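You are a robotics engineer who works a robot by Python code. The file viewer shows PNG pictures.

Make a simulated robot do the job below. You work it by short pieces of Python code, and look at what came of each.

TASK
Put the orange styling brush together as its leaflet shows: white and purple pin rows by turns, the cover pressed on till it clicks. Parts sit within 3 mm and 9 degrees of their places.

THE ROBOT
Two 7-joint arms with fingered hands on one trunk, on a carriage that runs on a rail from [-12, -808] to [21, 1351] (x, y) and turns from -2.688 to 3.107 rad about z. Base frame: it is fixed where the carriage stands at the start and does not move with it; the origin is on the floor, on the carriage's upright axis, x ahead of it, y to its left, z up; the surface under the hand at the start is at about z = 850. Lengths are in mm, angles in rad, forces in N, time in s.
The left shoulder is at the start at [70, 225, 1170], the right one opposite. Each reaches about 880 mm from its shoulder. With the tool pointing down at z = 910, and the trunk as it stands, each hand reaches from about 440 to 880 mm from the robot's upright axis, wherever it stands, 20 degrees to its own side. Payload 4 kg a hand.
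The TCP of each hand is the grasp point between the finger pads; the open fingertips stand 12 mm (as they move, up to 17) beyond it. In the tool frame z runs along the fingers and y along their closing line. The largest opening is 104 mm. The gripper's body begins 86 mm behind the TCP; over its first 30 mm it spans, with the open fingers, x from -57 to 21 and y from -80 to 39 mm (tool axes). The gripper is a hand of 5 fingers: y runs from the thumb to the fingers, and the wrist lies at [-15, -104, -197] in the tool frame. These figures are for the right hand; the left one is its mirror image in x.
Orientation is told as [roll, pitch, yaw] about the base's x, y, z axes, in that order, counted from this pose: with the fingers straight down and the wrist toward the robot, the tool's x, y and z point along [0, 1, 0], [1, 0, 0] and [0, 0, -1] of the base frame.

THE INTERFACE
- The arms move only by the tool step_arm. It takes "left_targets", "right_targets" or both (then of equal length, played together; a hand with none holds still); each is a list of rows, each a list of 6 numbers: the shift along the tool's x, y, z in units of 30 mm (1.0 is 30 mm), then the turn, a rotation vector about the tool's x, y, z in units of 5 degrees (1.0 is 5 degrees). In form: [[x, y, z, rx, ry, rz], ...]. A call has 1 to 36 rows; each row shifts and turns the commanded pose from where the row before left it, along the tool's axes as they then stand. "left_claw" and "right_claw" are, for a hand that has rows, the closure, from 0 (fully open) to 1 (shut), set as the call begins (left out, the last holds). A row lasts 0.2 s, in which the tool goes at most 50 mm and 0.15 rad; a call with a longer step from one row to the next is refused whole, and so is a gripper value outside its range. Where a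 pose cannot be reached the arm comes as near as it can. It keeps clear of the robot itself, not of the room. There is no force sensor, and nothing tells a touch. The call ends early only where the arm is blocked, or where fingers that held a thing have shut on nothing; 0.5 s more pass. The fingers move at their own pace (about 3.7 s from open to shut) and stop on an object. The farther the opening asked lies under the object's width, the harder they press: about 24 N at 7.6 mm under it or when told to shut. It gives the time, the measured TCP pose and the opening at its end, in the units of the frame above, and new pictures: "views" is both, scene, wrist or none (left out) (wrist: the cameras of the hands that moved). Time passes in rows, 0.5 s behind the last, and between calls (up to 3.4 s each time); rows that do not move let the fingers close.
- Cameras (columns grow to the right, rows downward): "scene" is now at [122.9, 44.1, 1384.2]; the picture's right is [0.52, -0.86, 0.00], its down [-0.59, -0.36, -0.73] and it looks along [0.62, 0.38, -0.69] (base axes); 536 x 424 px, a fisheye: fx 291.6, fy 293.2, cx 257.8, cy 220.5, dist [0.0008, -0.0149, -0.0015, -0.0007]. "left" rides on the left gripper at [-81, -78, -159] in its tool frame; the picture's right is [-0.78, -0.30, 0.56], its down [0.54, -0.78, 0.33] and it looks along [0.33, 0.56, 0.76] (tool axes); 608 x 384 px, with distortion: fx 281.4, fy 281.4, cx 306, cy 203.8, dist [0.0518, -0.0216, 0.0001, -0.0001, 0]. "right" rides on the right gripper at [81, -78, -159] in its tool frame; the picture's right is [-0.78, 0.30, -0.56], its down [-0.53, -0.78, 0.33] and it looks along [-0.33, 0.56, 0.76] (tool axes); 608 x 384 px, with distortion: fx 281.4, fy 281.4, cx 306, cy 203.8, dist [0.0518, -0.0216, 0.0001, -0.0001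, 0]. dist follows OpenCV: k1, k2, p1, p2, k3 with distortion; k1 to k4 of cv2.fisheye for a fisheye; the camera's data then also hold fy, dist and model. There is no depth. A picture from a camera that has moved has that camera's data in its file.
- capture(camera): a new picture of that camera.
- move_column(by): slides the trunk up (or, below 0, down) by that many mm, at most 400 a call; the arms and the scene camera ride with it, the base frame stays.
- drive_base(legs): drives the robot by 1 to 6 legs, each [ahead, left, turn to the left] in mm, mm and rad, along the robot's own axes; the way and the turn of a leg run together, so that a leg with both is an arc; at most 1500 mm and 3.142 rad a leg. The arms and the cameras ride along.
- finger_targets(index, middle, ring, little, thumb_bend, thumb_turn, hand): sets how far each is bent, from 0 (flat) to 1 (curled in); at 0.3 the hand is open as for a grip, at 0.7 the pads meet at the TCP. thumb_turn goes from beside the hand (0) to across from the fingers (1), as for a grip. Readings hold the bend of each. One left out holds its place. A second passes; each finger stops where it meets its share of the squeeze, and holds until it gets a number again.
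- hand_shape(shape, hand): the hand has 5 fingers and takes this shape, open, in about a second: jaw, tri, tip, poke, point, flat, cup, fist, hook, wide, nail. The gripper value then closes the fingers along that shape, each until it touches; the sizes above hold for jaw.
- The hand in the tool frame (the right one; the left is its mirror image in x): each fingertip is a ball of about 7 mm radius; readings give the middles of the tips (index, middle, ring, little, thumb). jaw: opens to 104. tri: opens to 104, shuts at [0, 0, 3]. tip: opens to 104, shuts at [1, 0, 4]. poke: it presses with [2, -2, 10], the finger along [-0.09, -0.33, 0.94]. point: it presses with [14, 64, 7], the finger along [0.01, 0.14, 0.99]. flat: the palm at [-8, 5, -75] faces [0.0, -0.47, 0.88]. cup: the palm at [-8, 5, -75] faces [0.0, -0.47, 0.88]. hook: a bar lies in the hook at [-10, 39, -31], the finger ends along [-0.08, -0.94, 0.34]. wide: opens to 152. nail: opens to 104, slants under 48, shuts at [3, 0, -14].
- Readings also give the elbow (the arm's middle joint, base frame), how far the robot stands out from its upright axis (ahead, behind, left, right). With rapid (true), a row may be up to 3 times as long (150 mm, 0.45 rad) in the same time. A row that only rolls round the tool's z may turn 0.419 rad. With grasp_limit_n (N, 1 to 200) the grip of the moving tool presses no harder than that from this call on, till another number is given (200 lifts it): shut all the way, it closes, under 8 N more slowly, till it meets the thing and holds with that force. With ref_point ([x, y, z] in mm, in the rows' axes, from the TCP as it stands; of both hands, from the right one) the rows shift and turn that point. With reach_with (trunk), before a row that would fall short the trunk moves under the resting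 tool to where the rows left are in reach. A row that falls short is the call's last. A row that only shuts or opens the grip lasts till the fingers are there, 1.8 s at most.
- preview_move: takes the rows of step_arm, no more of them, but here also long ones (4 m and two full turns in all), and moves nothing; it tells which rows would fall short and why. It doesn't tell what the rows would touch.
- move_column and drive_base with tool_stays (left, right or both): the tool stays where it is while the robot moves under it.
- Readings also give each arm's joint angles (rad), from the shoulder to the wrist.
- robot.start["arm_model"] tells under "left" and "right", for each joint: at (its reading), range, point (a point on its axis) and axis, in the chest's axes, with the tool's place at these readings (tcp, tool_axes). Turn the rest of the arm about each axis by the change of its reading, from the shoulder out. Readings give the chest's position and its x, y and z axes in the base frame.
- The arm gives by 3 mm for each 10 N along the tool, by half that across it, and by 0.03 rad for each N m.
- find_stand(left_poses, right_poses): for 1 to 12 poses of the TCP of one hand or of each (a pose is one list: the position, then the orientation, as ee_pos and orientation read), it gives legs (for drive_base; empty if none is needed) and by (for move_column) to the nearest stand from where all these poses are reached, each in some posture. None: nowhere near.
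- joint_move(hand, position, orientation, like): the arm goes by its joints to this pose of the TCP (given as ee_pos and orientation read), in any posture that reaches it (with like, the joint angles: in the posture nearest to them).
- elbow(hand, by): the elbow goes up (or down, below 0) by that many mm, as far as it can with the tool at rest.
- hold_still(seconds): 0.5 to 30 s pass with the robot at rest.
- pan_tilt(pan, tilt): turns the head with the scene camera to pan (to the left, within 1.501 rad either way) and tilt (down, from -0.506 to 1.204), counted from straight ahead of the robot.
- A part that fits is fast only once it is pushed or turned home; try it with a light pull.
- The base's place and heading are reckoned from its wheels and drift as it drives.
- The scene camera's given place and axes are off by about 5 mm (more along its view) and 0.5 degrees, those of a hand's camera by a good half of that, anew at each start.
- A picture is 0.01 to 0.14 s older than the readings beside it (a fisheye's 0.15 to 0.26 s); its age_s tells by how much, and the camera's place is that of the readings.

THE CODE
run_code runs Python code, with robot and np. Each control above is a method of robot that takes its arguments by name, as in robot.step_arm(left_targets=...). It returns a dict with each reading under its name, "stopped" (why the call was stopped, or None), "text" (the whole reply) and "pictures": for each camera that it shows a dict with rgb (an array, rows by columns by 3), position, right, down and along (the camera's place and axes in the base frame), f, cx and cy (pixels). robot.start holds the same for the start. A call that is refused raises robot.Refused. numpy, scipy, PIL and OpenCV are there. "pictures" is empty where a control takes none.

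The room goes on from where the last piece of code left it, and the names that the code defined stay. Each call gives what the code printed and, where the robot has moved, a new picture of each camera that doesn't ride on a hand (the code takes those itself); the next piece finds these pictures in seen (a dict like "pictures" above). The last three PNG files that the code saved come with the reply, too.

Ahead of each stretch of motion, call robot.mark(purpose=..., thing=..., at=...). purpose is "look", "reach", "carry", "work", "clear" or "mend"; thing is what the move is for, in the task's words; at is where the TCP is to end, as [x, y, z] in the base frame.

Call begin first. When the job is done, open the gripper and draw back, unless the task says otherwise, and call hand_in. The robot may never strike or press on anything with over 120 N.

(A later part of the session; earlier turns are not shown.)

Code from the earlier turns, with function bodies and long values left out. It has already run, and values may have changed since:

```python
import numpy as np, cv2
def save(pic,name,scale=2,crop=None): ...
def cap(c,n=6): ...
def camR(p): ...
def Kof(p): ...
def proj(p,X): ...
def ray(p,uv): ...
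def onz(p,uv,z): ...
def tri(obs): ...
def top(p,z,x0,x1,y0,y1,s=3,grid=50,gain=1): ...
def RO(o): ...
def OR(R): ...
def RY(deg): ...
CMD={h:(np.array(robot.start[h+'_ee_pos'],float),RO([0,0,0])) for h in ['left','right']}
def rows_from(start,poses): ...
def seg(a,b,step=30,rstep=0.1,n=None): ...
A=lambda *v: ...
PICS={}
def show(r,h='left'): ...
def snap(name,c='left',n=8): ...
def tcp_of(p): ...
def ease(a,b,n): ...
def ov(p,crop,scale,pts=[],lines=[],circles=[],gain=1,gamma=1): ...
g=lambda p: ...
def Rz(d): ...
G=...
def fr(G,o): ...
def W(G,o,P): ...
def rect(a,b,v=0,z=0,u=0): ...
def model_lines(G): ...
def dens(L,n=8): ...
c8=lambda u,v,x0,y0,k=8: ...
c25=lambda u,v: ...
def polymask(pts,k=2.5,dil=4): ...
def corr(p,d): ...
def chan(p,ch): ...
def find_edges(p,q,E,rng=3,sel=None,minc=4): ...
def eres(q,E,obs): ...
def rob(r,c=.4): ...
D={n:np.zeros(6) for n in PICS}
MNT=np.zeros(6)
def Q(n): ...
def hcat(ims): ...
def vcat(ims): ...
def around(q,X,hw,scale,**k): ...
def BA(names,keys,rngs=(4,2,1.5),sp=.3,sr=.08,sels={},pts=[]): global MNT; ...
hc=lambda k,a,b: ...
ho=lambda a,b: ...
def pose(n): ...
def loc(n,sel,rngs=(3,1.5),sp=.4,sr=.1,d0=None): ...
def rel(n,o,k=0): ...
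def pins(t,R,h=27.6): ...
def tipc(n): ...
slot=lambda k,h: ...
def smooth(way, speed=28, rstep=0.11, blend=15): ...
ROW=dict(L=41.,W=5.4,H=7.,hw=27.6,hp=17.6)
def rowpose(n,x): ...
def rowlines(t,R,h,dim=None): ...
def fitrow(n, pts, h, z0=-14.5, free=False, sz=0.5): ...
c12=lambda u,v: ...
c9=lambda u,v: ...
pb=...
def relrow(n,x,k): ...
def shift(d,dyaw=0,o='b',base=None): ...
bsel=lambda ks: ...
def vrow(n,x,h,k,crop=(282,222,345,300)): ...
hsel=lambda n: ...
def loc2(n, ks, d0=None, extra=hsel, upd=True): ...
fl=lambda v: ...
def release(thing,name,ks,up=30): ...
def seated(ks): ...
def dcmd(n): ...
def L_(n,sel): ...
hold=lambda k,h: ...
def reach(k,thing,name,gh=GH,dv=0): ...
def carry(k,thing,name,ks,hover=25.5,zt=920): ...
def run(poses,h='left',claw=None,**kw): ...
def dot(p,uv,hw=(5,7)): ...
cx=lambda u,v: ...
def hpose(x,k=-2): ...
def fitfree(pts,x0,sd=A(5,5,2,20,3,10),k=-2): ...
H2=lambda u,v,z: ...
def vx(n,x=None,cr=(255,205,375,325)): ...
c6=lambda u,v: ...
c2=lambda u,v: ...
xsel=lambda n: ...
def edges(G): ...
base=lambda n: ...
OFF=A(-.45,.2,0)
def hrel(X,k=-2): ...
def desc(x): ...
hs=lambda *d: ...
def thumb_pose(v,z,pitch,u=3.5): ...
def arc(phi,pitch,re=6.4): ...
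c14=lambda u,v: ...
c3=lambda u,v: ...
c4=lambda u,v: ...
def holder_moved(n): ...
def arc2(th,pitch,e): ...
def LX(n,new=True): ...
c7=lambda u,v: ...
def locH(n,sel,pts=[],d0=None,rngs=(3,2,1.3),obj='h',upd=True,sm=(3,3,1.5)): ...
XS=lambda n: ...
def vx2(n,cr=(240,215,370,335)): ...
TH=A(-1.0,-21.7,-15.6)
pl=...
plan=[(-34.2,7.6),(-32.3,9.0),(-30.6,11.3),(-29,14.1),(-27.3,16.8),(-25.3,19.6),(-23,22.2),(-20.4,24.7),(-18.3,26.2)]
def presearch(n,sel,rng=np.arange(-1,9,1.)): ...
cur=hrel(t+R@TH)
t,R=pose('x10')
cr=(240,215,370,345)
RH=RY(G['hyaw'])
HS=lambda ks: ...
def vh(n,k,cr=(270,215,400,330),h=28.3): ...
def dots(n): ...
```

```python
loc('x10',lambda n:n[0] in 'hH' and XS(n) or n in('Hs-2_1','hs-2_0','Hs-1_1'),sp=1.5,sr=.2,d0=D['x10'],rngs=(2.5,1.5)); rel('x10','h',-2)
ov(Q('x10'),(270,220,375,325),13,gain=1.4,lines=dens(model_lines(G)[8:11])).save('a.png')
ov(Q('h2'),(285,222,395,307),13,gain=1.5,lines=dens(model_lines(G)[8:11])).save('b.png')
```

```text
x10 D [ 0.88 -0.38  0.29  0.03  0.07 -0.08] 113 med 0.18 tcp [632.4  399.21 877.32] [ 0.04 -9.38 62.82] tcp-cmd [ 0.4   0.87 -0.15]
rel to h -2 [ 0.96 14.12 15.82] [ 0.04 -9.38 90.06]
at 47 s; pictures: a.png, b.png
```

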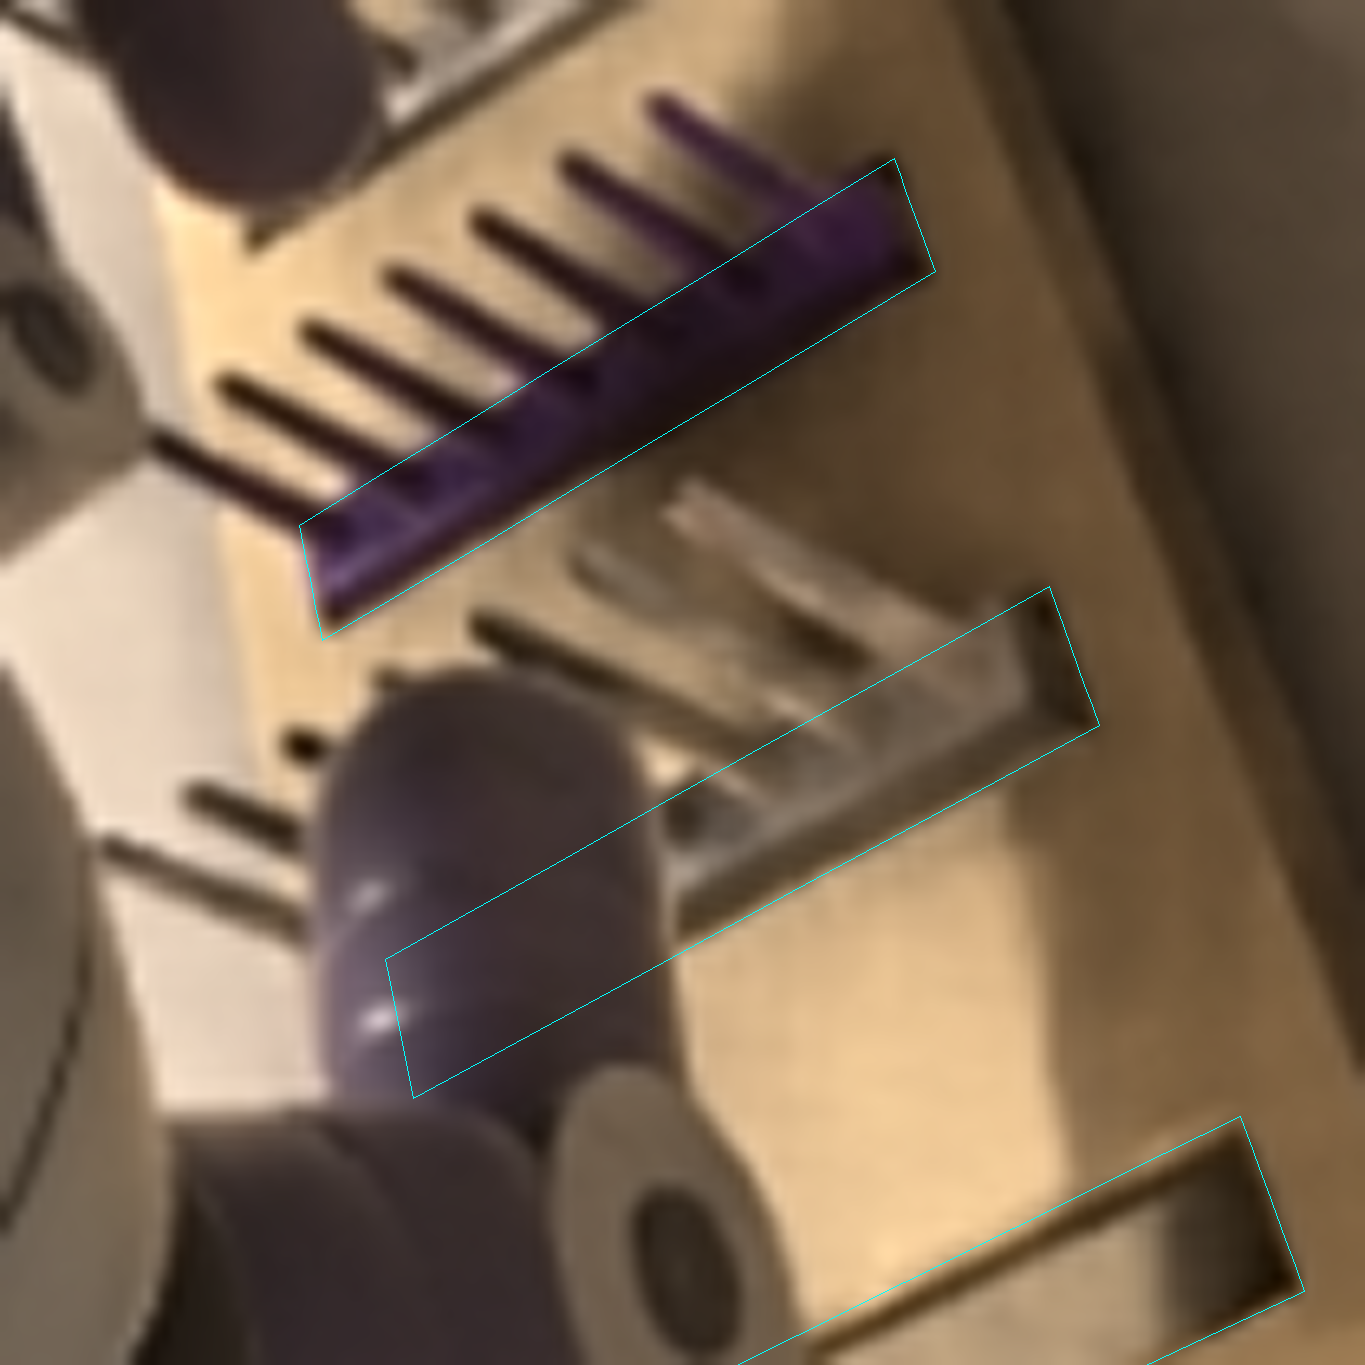

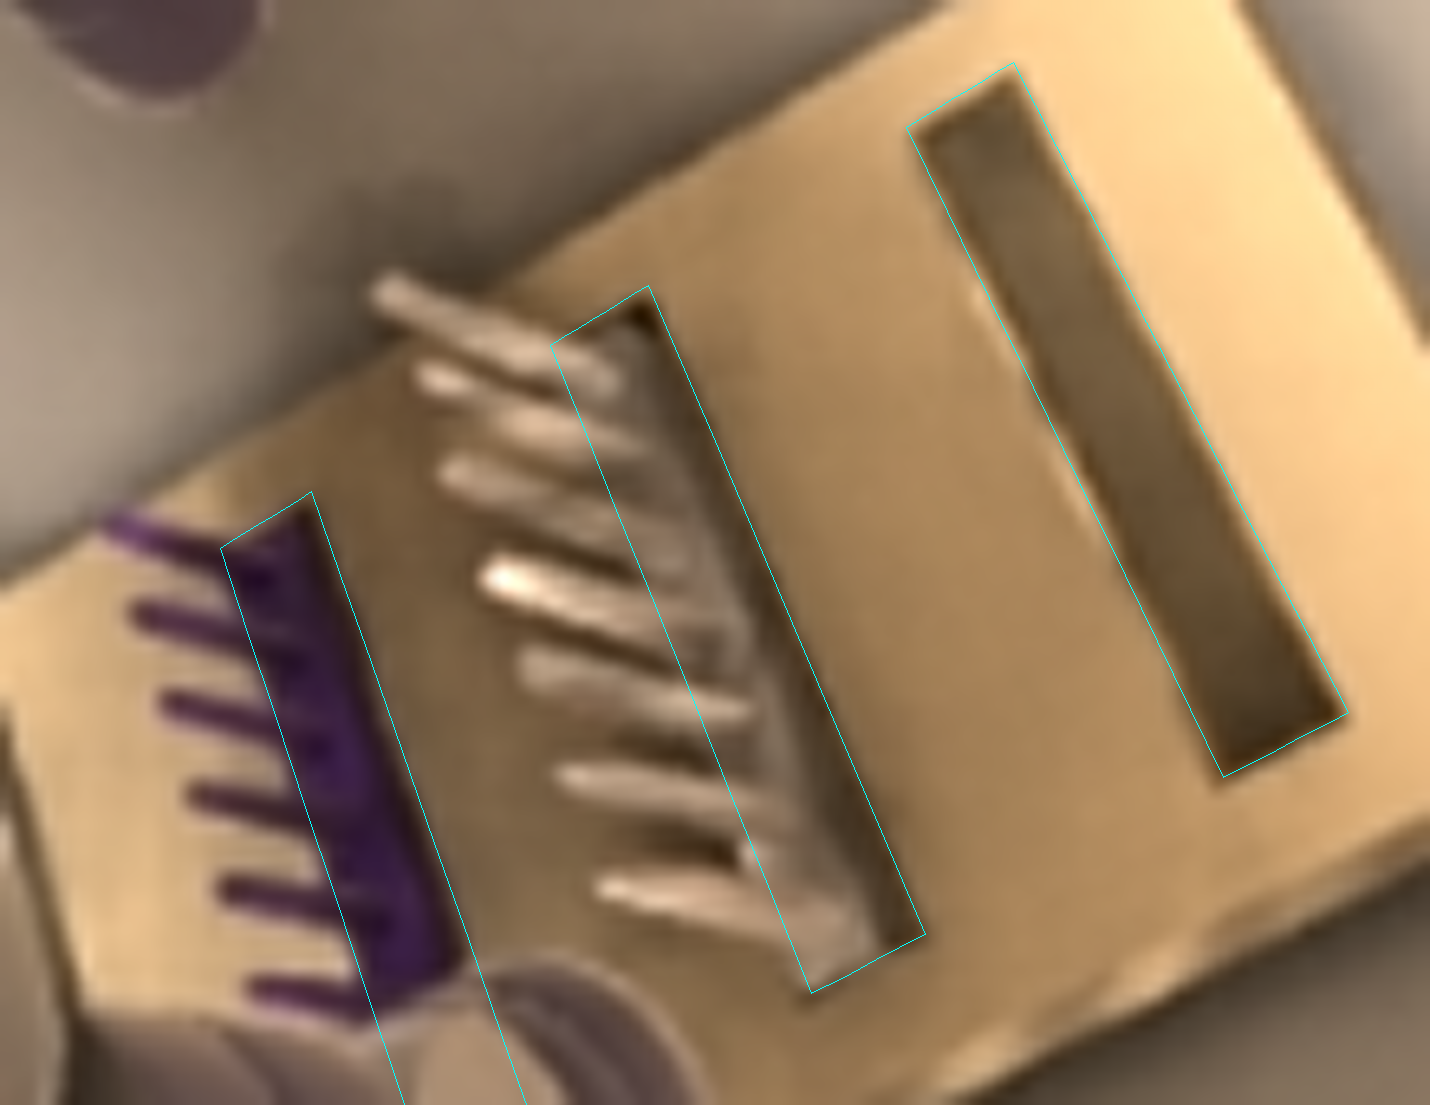

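```python
ca=lambda u,v:c8(u,v,270,220,13); cb=lambda u,v:c8(u,v,285,222,13)
Pa=[(661,107),(571,165),(485,222),(398,280),(314,333),(231,386)]; Pb=[(117,525),(144,614),(172,704),(200,796),(230,890),(261,988)]
for a,b in zip(Pa,Pb):
    X,e=tri([(Q('x10'),ca(*a)),(Q('h2'),cb(*b))]); print('P',hrel(X,-1),np.abs(e).max())
Wa=[(688,503),(586,564),(485,625),(388,684),(298,744),(200,797),(108,848)]; Wb=[(389,290),(428,376),(456,472),(497,577),(532,667),(572,776),(611,887)]
for a,b in zip(Wa,Wb):
    X,e=tri([(Q('x10'),ca(*a)),(Q('h2'),cb(*b))]); print('W',hrel(X,-2),np.abs(e).max())
X,e=tri([(Q('x10'),ca(1033,700)),(Q('h2'),cb(628,320))]); print('base top far -v',hrel(X,-2),e)
```

```text
P [17.9   0.22 19.08] 0.25
P [11.81  0.35 18.93] 0.21
P [ 5.81  0.43 18.75] 0.16
P [-0.25  0.34 18.82] 0.03
P [-6.2   0.35 18.82] 0.08
P [-12.2    0.34  18.81] 0.09
W [17.16  0.92 27.45] 0.02
W [11.2   0.72 27.42] 0.28
W [ 5.11  0.98 27.37] 0.09
W [-1.25  1.29 26.69] 0.02
W [-6.89  1.04 26.82] 0.18
W [-13.2    1.3   26.65] 0.01
W [-19.36   1.61  26.41] 0.05
base top far -v [19.8  -2.25  1.83] [array([0.09, 0.26]), array([-0.2 ,  0.04])]
at 47 s; pictures: none, as the robot has not moved
```

```python
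ROW.update(L=42.,W=6.,H=6.,hw=25.3,hp=16.9)
xb=fitrow('b1',pb,ROW['hw'],z0=-12.3); xl1=fitrow('l1',[a for a in pl if a[0]=='l1'] if isinstance(pl[0][0],str) else [('l1','tf',c12(382,163)),('l1','bf',c12(434,183)),('l1','bn',c12(648,802)),('l1','te',c12(575,750))]+[('l1',k,c12(*uv)) for k,uv in {6:(98,103),5:(130,200),4:(160,299),3:(190,385),1:(258,605),0:(283,708)}.items()],ROW['hw'],z0=-12.3)
v,a=rel('h2','h',-2)
GH=15.5
want=A(-1.0,1.1-.4,GH)
tg=shift(want-v,-.5-a[2],o='h')
run(smooth([CMD['left'],tg],speed=12))
snap('g2b'); locH('g2b',HS([-3]),sm=(.3,.3,.15)); rel('g2b','h',-2); dots('g2b')
def vg(n,k,du=0,dv=0,h=27.2,cr=(275,205,350,325)):
    t,R=pose(n); tp=np.array(PICS[n]['r']['left_fingertips'])
    return hcat([ov(Q(n),cr,9,gain=1.5),ov(Q(n),cr,9,gain=1.5,circles=tipc(n),lines=[W(G,'h',rect(G['hL'],G['hW'],k*G['hp']))]+pins(W(G,'h',[du,k*G['hp']+dv,0]),fr(G,'h')[1],h))])
vg('g2b',-2,-1,1.1).save('a.png')
```

```text
b1 row in hand [ -0.32   0.32 -12.35   0.94   0.66   0.41] sd [0.28 0.26 0.47 0.61 0.43 0.46] rms 0.78
l1 row in hand [  0.05  -0.34 -12.46  -0.29   1.04  -1.43] sd [0.33 0.27 0.52 0.62 0.48 0.47] rms 1.01
rel to h -2 [-0.15  0.28 46.9 ] [-0.13  0.21 -0.44]
t 48.4 stopped None | pos [625.2, 388.0, 876.9] cmd [625.45 387.26 876.1 ] | ori [  0.17   0.17 -27.44] cmd [  0.     0.   -27.78] | gap 52.1
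   tips [[-0.1, 33.4, 4.0], [7.9, -4.1, -47.4], [25.9, -7.6, -55.6], [37.4, -8.2, -62.3], [-0.3, -33.7, 3.4]] bend [0.5, 0.93, 0.95, 0.96, 0.5, 1.0] chest [-0.5, -0.1, 1170.3]
g2b 366 med 0.1 h moved [ 0.05 -0.02  0.  ] 0.0 tcp-cmd [-0.67  0.94  0.9 ]
rel to h -2 [-0.83  0.86 15.5 ] [ 0.07  0.14 -0.33]
dots [array([-9.93, 37.46]), array([ -6.74, -41.24])]
at 48 s; pictures: scene, a.png
```

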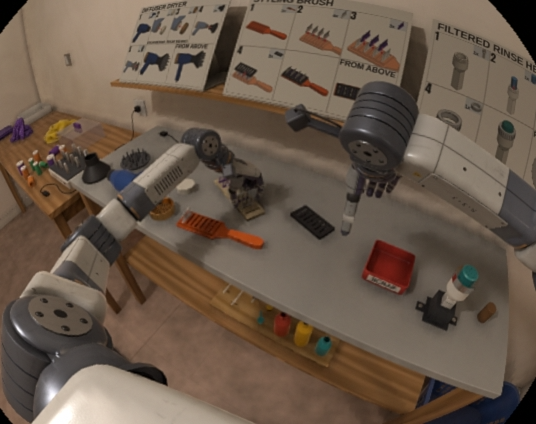

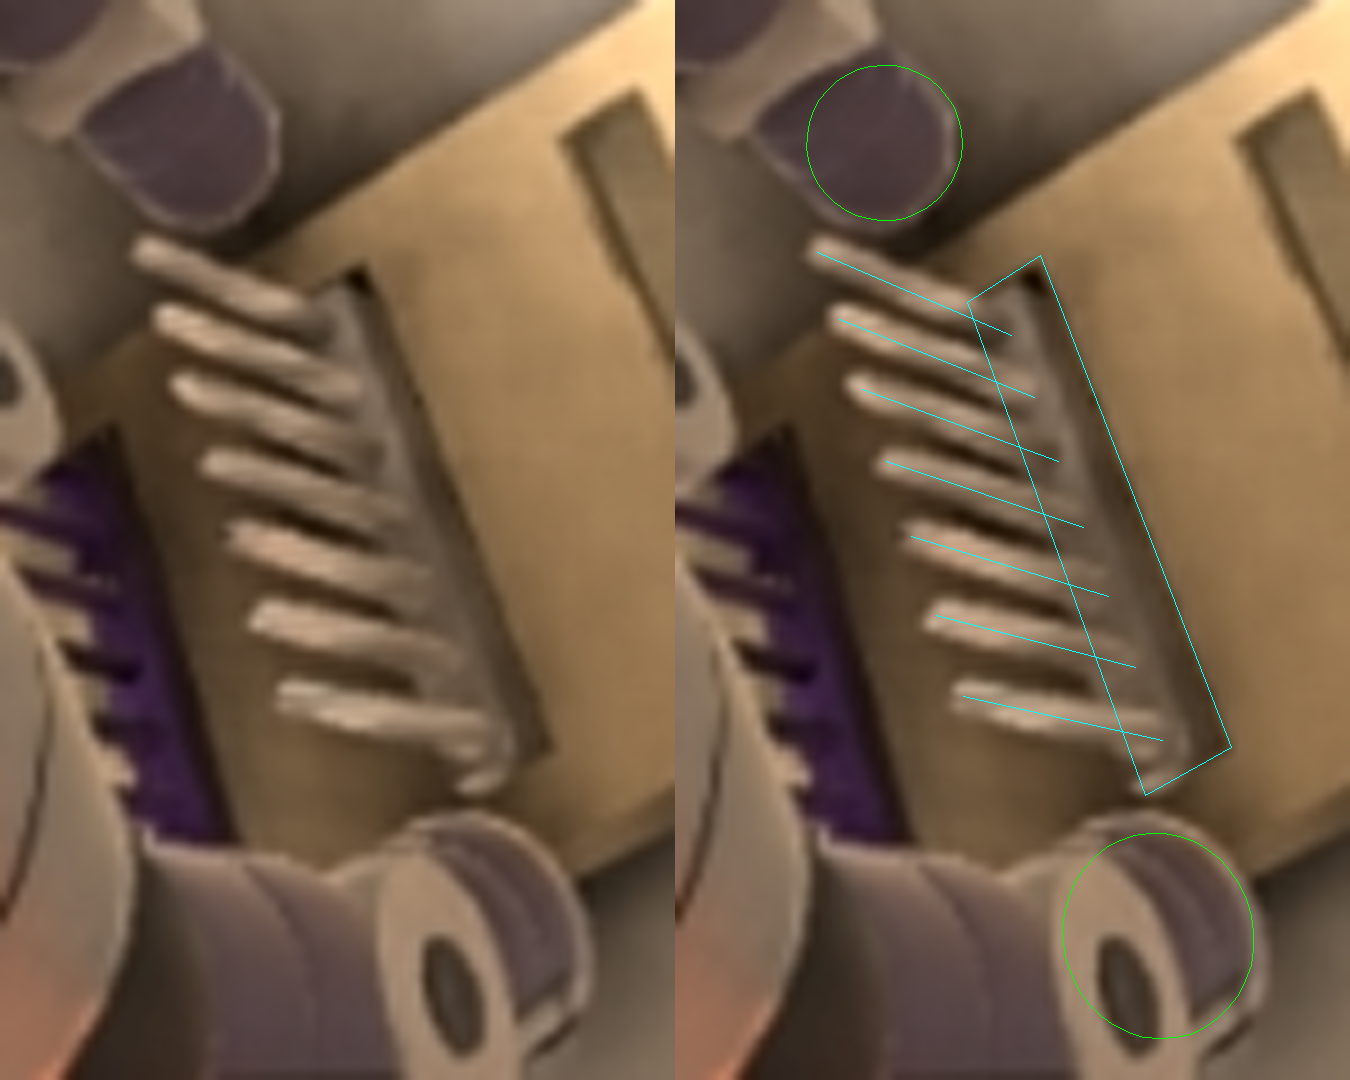

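```python
def grip(name,k,ks,du=0,dv=.33,h=27.2,f=3):
    r=run([CMD['left']],claw=1.0,grasp_limit_n=f)
    if r['left_finger_gap']>38.5: r=run([CMD['left']]*2)
    snap(name); locH(name,HS(ks),sm=(.3,.3,.15)); rel(name,'h',k); dots(name); vg(name,k,du,dv,h).save('a.png')
grip('g2c',-2,[-3],-1,1.1)
```

```text
t 50.0 stopped None | pos [625.2, 387.8, 877.0] cmd [625.45 387.26 876.1 ] | ori [  0.17   0.17 -27.44] cmd [  0.     0.   -27.78] | gap 33.6
   tips [[0.8, 23.9, 4.3], [7.8, -4.3, -53.1], [25.3, -7.2, -59.7], [35.5, -7.1, -66.4], [0.2, -26.1, 3.3]] bend [0.57, 0.97, 0.98, 0.99, 0.56, 1.0] chest [-0.5, -0.1, 1170.3]
g2c 367 med 0.1 h moved [ 0.01 -0.07  0.  ] -0.03 tcp-cmd [-0.63  0.75  0.99]
rel to h -2 [-0.68  0.77 15.59] [ 0.09  0.11 -0.3 ]
dots [array([-9.63, 29.17]), array([ -6.93, -34.95])]
at 50 s; pictures: scene, a.png
```

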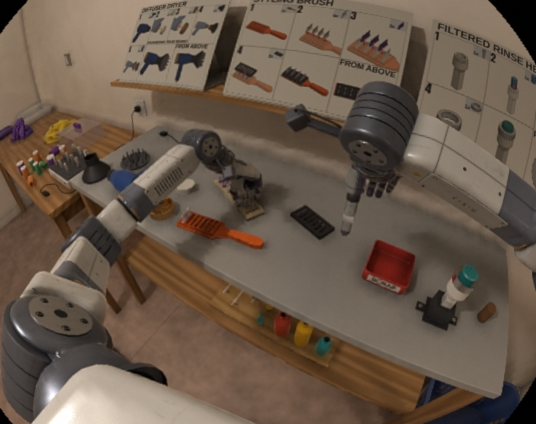

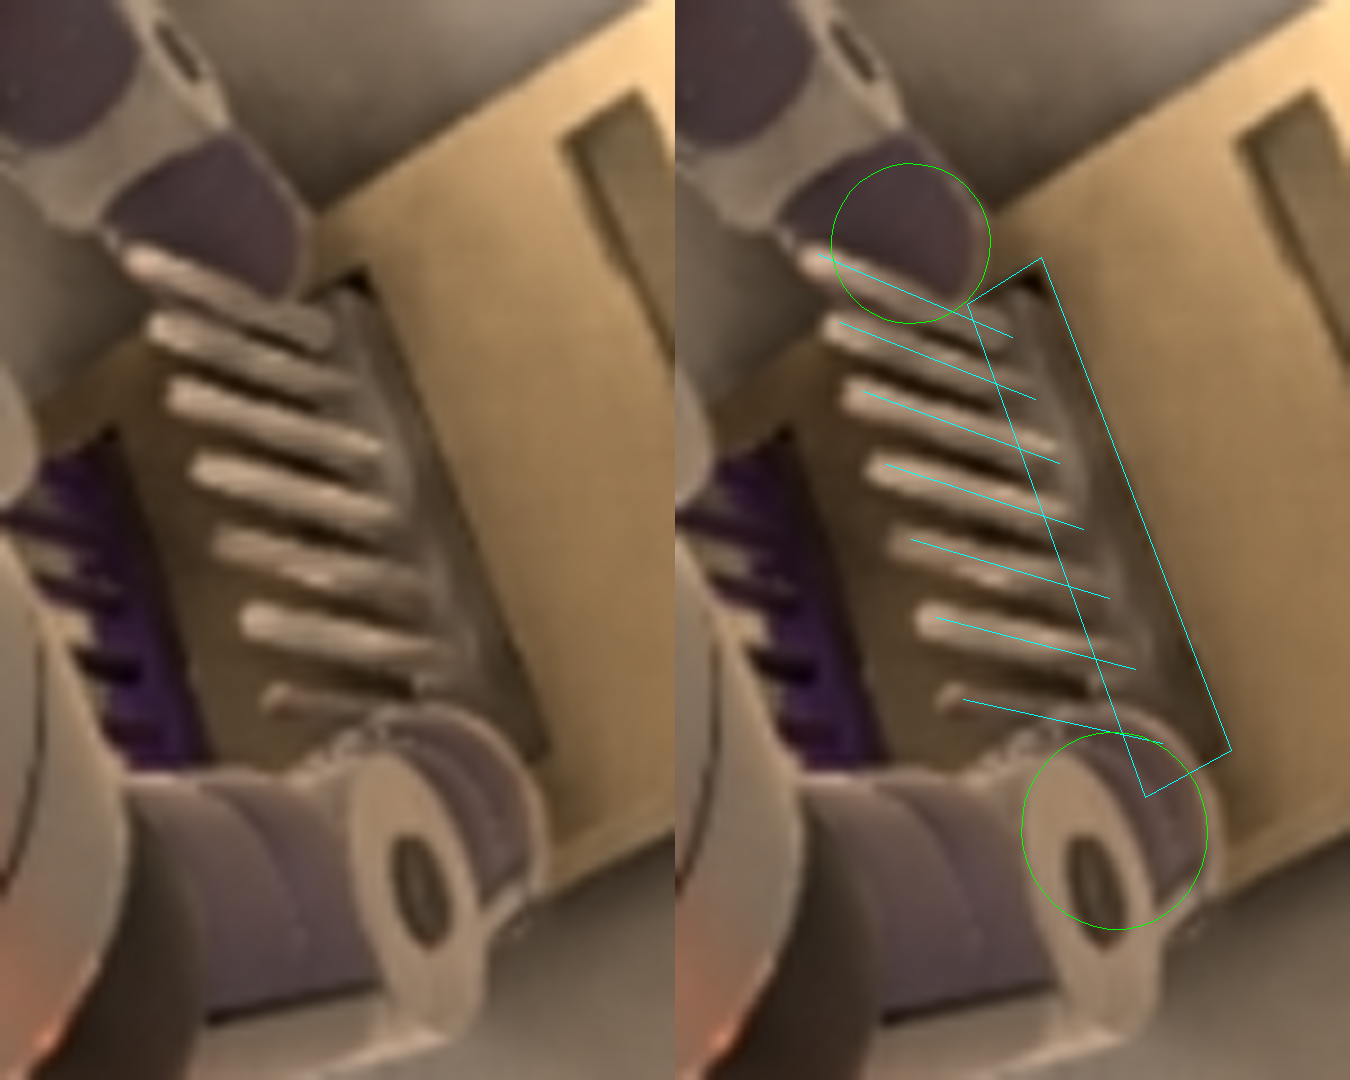

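```python
robot.mark(purpose='carry',thing='second white pin row',at=fl(slot(1,13.5)))
def testlift(name,prev,k,ks,du=0,dv=.33,h=27.2):
    run([shift([0,0,1]),shift([0,0,2])])
    snap(name); locH(name,HS(ks),sm=(.3,.3,.15)); rel(name,'h',k); dots(name)
    cr=(278,215,340,300); t,R=pose(prev); t2,R2=pose(name)
    L=pins(W(G,'h',[du,k*G['hp']+dv,0]),fr(G,'h')[1],h)
    hcat([ov(Q(prev),cr,12,gain=1.5,lines=L),ov(Q(name),cr,12,gain=1.5,lines=[(l-t)@R@R2.T+t2 for l in L])]).save('a.png')
testlift('g2d','g2c',-2,[-3],-1,1.1)
```

```text
t 50.9 stopped None | pos [626.0, 388.5, 879.0] cmd [625.45 387.26 878.1 ] | ori [  0.17   0.17 -27.44] cmd [  0.     0.   -27.78] | gap 33.5
   tips [[0.8, 23.9, 4.3], [7.8, -4.3, -53.1], [24.8, -6.4, -59.2], [35.5, -7.1, -66.4], [0.2, -26.1, 3.3]] bend [0.57, 0.97, 0.98, 0.99, 0.56, 1.0] chest [-0.5, -0.1, 1170.3]
g2d 377 med 0.1 h moved [0.01 0.03 0.  ] 0.01 tcp-cmd [-0.61  0.7   0.7 ]
rel to h -2 [-0.67  0.71 17.3 ] [ 0.05  0.17 -0.31]
dots [array([-9.65, 28.95]), array([ -6.94, -34.97])]
at 51 s; pictures: scene, a.png
```

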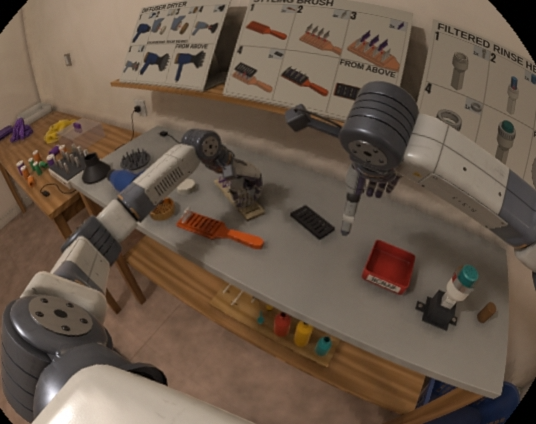

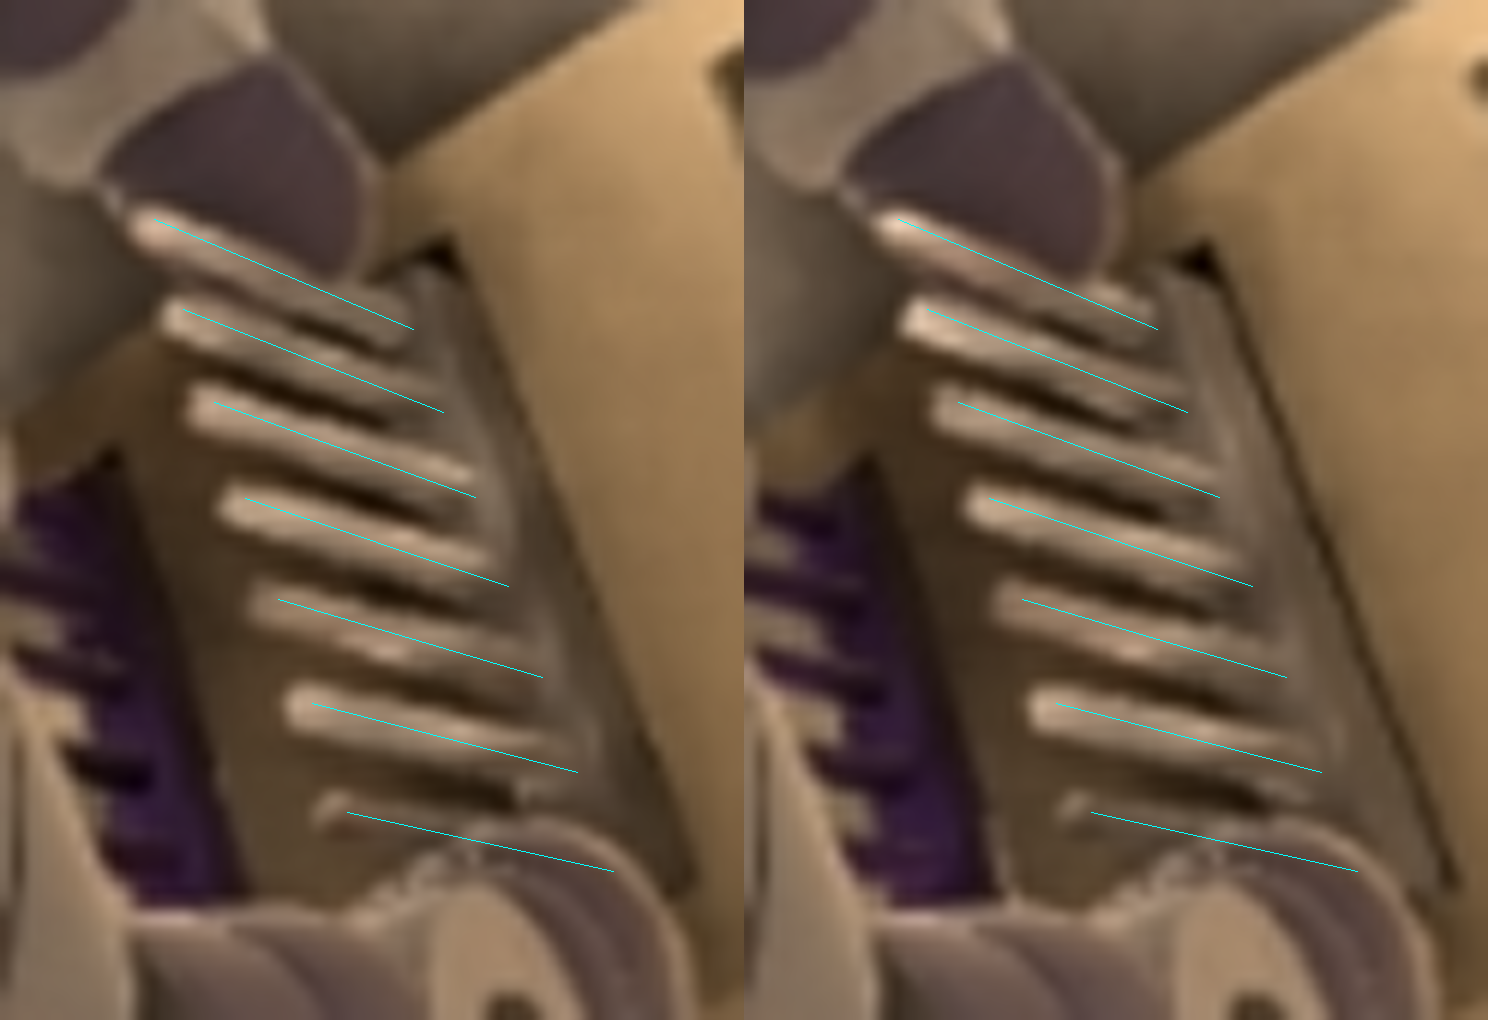

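```python
def BS(ks): return lambda n:hsel(n) or n.startswith('Hs-3') or bsel(ks)(n)
def LB(name,ks,new=True):
    if new: snap(name)
    locH(name,BS(ks),obj='b',sm=(.5,.5,.3),rngs=(2.5,1.5))
def carry(k,name,ks,x,hover=24.6,zt=920):
    RB=RY(G['byaw']); tg=slot(k,hover)-OFF-fr(G,'b')[1]@A(x[0],x[1],0)
    p0,R_=CMD['left']
    run(smooth([CMD['left'],(A(p0[0],p0[1],zt),R_),(A(tg[0],tg[1],zt+4),RB),(tg,RB)],blend=16,speed=22))
    LB(name,ks); rel(name,'b',k); dots(name)
    vrow(name,x,ROW['hw'] if k%2 else ROW['hp'],k).save('a.png')
OFF=A(-.7,.5,.3)
x2=A(-.4,.5,-13.5,-1.3,0,0)
carry(1,'b2',range(-3,1),x2)
```

```text
t 54.4 stopped None | pos [503.1, 472.3, 890.6] cmd [503.11 472.17 888.1 ] | ori [-0.06  0.23  6.59] cmd [0.   0.   6.57] | gap 34.7
   tips [[-0.1, 22.6, 3.9], [7.8, -4.3, -53.1], [24.3, -6.5, -61.2], [37.2, -7.6, -67.3], [0.2, -26.1, 3.3]] bend [0.57, 0.97, 0.99, 1.0, 0.56, 1.0] chest [-0.1, -0.9, 1169.7]
b2 624 med 0.11 b moved [ 0.37 -0.31  0.  ] -0.14 tcp-cmd [-0.5   0.01  1.27]
rel to b 1 [ 0.15 -0.7  25.57] [-0.09  0.08  0.15]
dots [array([-10.48,  28.73]), array([ -6.51, -35.19])]
at 54 s; pictures: scene, a.png
```

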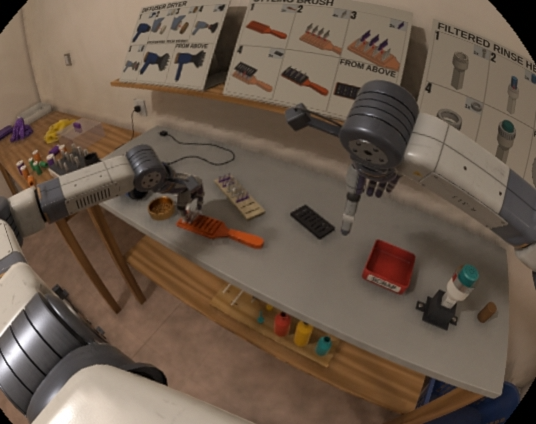

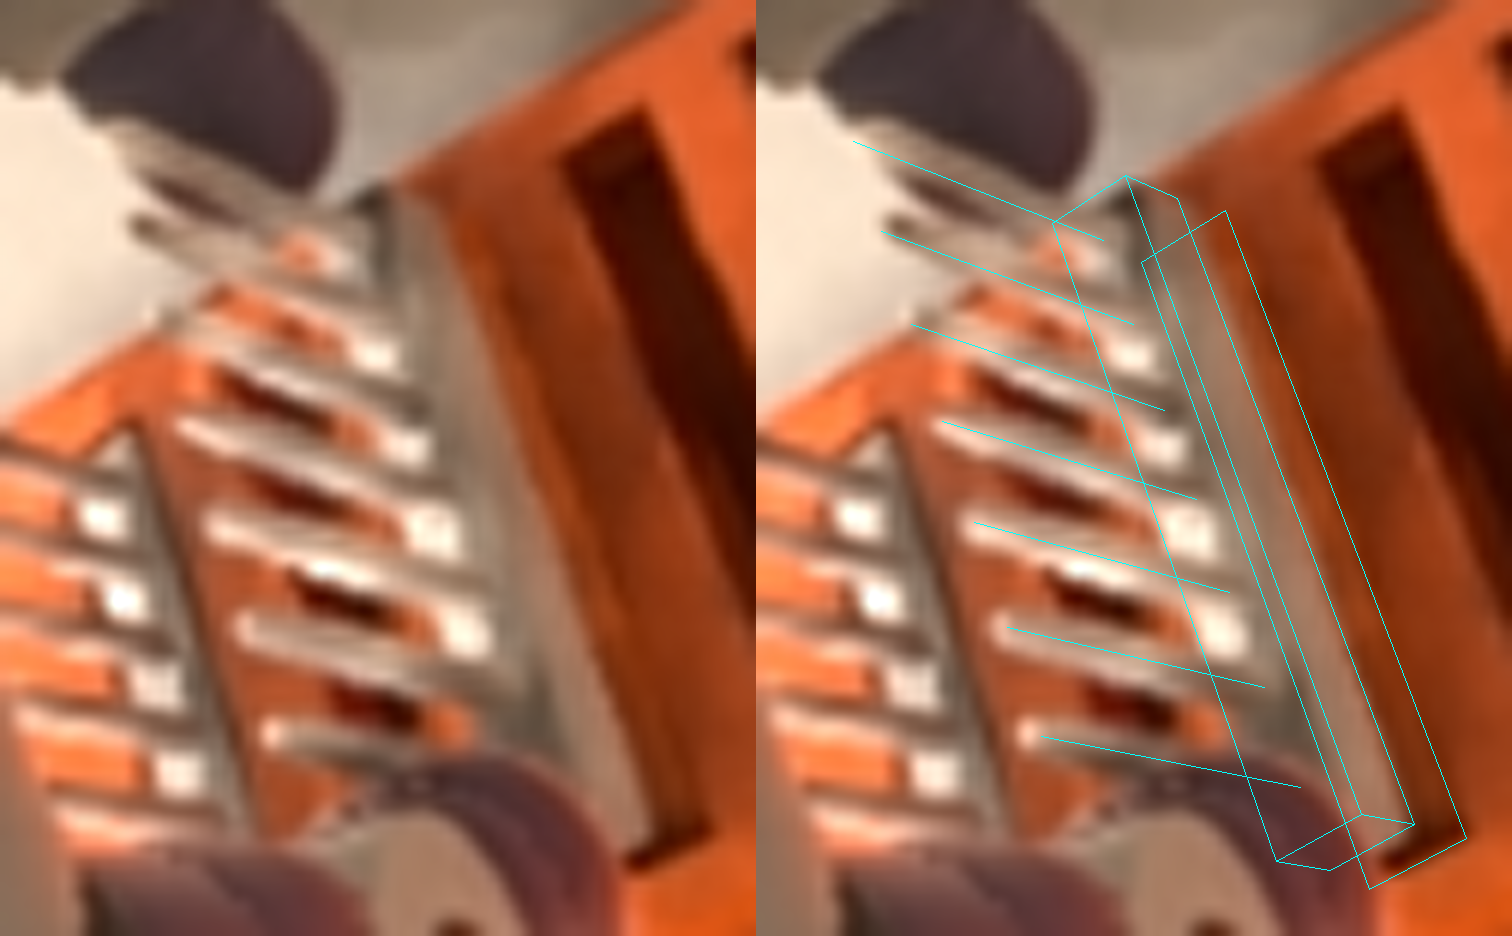

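```python
def autobe(n,x,rng=3,ch=None):
    t,R=rowpose(n,x); a=t+R@A(-19,-3,-6); b=t+R@A(19,-3,-6); p=dict(PICS[n]); p['mask']=np.zeros((384,608),bool)
    rgb=np.asarray(p['rgb'],float); v=rgb[...,2] if ch is None else ch(rgb); p['rgb']=np.stack([v]*3,-1)
    ob=find_edges(p,Q(n),{'e':(a,b,t+R@A(0,0,-6),'r',-1)},rng,minc=1.5)
    return [(n,'be',o[2]) for o in ob[::3]]
def FR(n,k,x0,tf=None,bf=None,bn=None,tips=[],ch=None):
    pts=[(n,kk,c12(*uv)) for kk,uv in (('tf',tf),('bf',bf),('bn',bn)) if uv]+[(n,6-i,c12(*uv)) for i,uv in enumerate(tips) if uv]
    h=ROW['hw'] if k%2 else ROW['hp']
    x=fitrow(n,pts,h,z0=x0[2],sz=.3); x=fitrow(n,pts+autobe(n,x,2,ch),h,z0=x0[2],sz=.3); relrow(n,x,k); vrow(n,x,h,k).save('a.png'); return x
x2=FR('b2',1,x2,(388,183),(432,207),(653,838),[(112,135),(140,228),(164,321),(190,425),(218,525),(248,630),(276,735)])
```

```text
b2 row in hand [ -0.94   0.47 -13.54  -0.84   1.12  -1.42] sd [0.21 0.22 0.3  0.54 0.42 0.48] rms 0.43
b2 row in hand [ -1.     0.28 -13.53  -1.26   1.23  -1.16] sd [0.2  0.15 0.29 0.38 0.41 0.36] rms 0.51
row bottom centre rel slot [-1.01 -0.59  6.04] angles [-1.35  1.31 -1.01]
at 54 s; pictures: a.png
```

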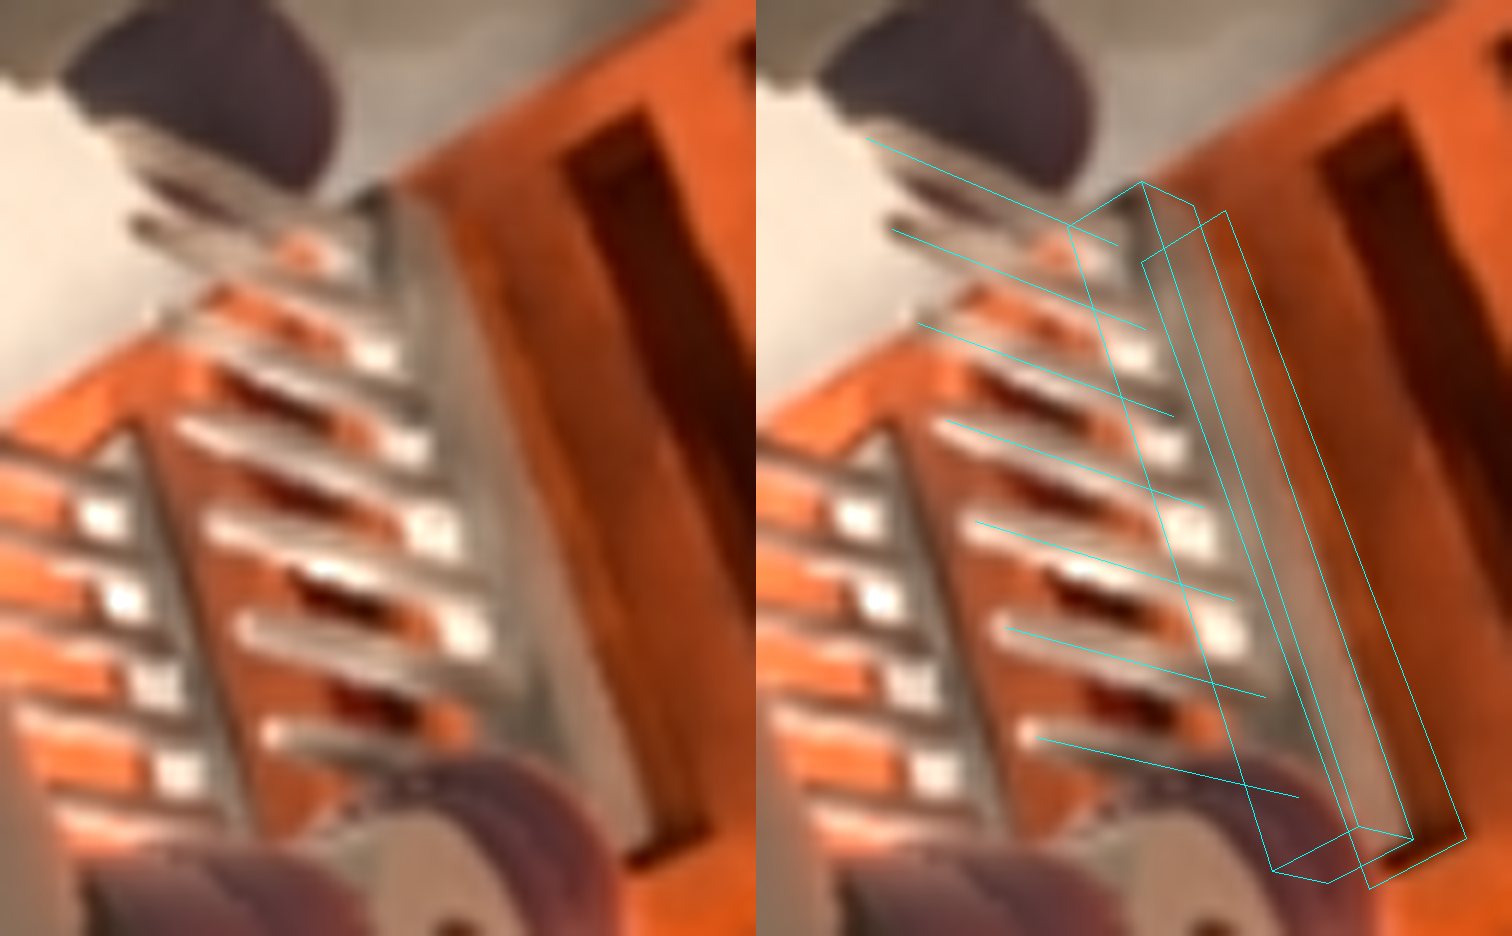

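```python
def align(prev,name,k,ks,x,zb=1.3):
    c,e=relrow(prev,x,k); dz=zb-c[2]
    run([shift([-c[0],-c[1],dz*.6],-e[2]),shift([-c[0],-c[1],dz],-e[2])])
    LB(name,ks); dots(name); relrow(name,x,k); vrow(name,x,ROW['hw'] if k%2 else ROW['hp'],k).save('a.png')
align('b2','b2b',1,range(-3,1),x2)
```

```text
row bottom centre rel slot [-1.01 -0.59  6.04] angles [-1.35  1.31 -1.01]
t 55.3 stopped None | pos [503.7, 473.2, 885.6] cmd [504.05 472.87 883.36] | ori [0.   0.11 7.51] cmd [0.   0.   7.58] | gap 34.8
   tips [[-0.1, 22.6, 3.9], [7.8, -4.3, -53.1], [24.3, -6.5, -61.2], [37.2, -7.6, -67.3], [0.2, -26.1, 3.3]] bend [0.57, 0.97, 0.99, 1.0, 0.55, 1.0] chest [-0.3, -0.9, 1169.7]
b2b 649 med 0.11 b moved [ 0.14 -0.    0.  ] -0.01 tcp-cmd [-1.3  -0.05  1.37]
dots [array([-10.28,  28.72]), array([ -7.03, -35.32])]
row bottom centre rel slot [-0.97  0.03  1.4 ] angles [-1.29  1.37  0.  ]
at 55 s; pictures: scene, a.png
```

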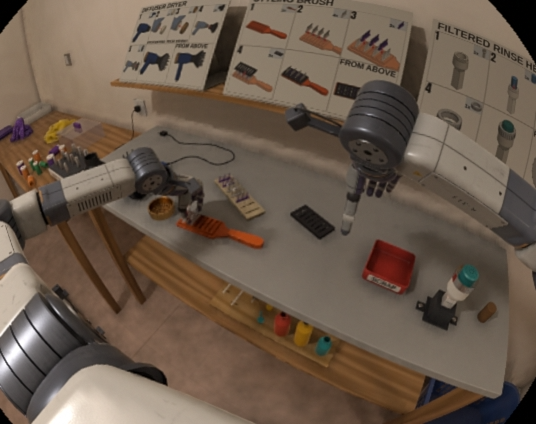

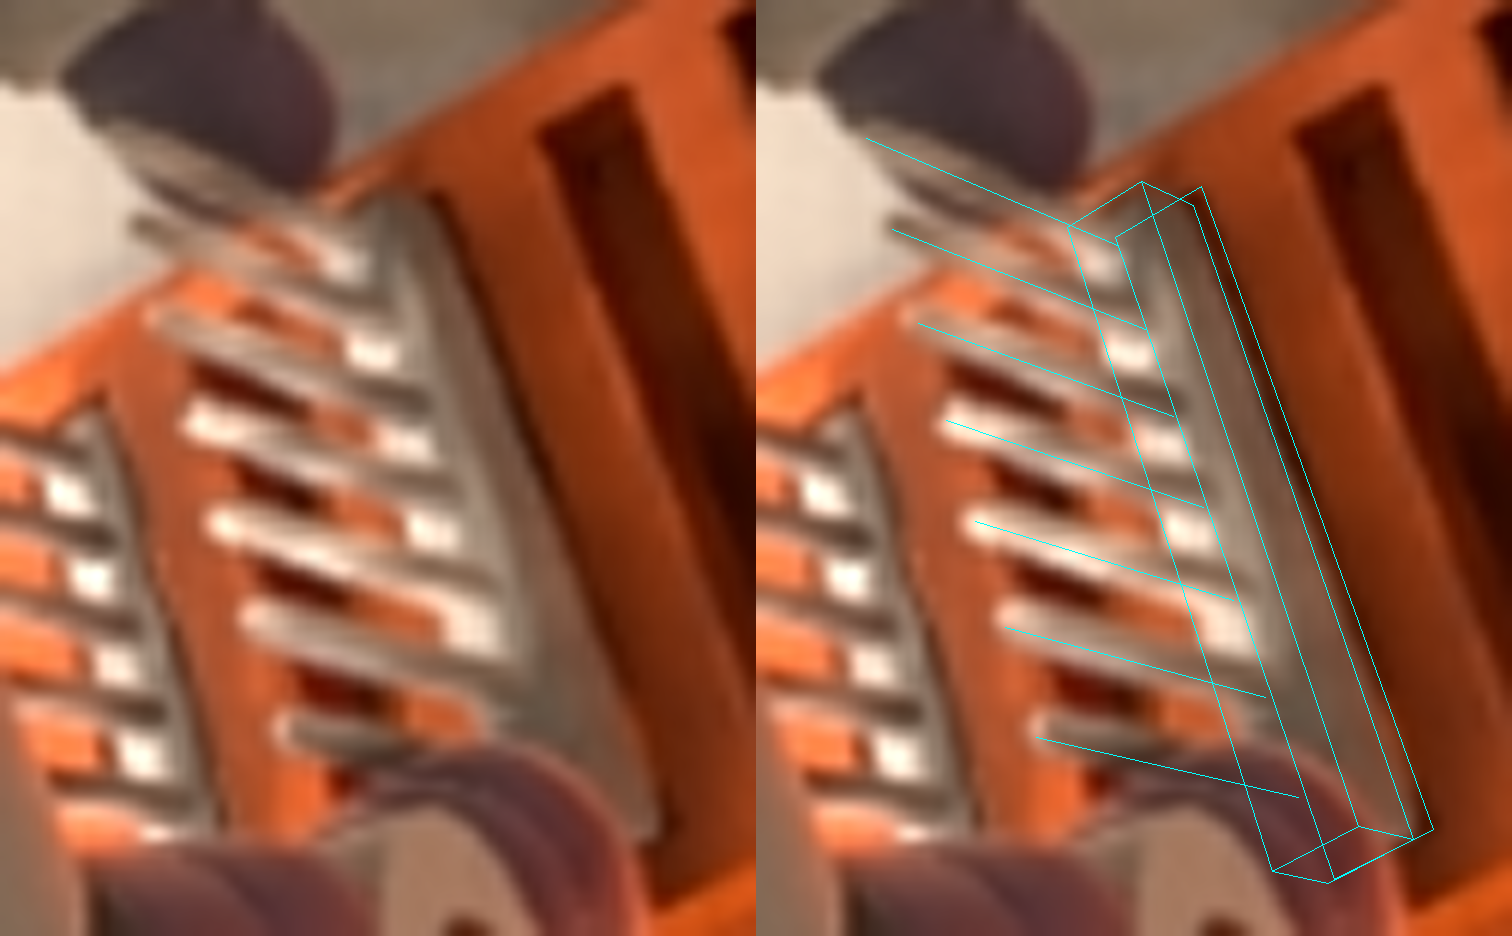

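```python
def insert(name,k,ks,x,du,dv,dyaw,zs):
    run([shift([du,dv,z],dyaw) for z in zs])
    LB(name,ks); dots(name); relrow(name,x,k); vrow(name,x,ROW['hw'] if k%2 else ROW['hp'],k).save('a.png')
x2=x2+A(0,-.15,0,0,0,.6)
insert('b2c',1,range(-3,1),x2,.9,.15,-.5,(-.3,-1.5,-3.2))
```

```text
t 56.2 stopped None | pos [505.2, 472.8, 881.0] cmd [504.93 473.12 880.16] | ori [0.   0.06 7.16] cmd [0.   0.   7.08] | gap 35.0
   tips [[-0.1, 22.6, 3.9], [7.8, -4.3, -53.1], [24.3, -6.5, -61.2], [37.2, -7.6, -67.3], [0.2, -26.1, 3.3]] bend [0.57, 0.97, 0.99, 1.0, 0.55, 1.0] chest [-0.2, -0.9, 1169.7]
b2c 664 med 0.12 b moved [ 0.44 -0.12  0.  ] -0.2 tcp-cmd [-0.78 -0.82  1.19]
dots [array([-10.29,  28.73]), array([ -7.01, -35.37])]
row bottom centre rel slot [-0.12 -0.67 -1.98] angles [-1.28  1.35  0.34]
at 56 s; pictures: scene, a.png
```

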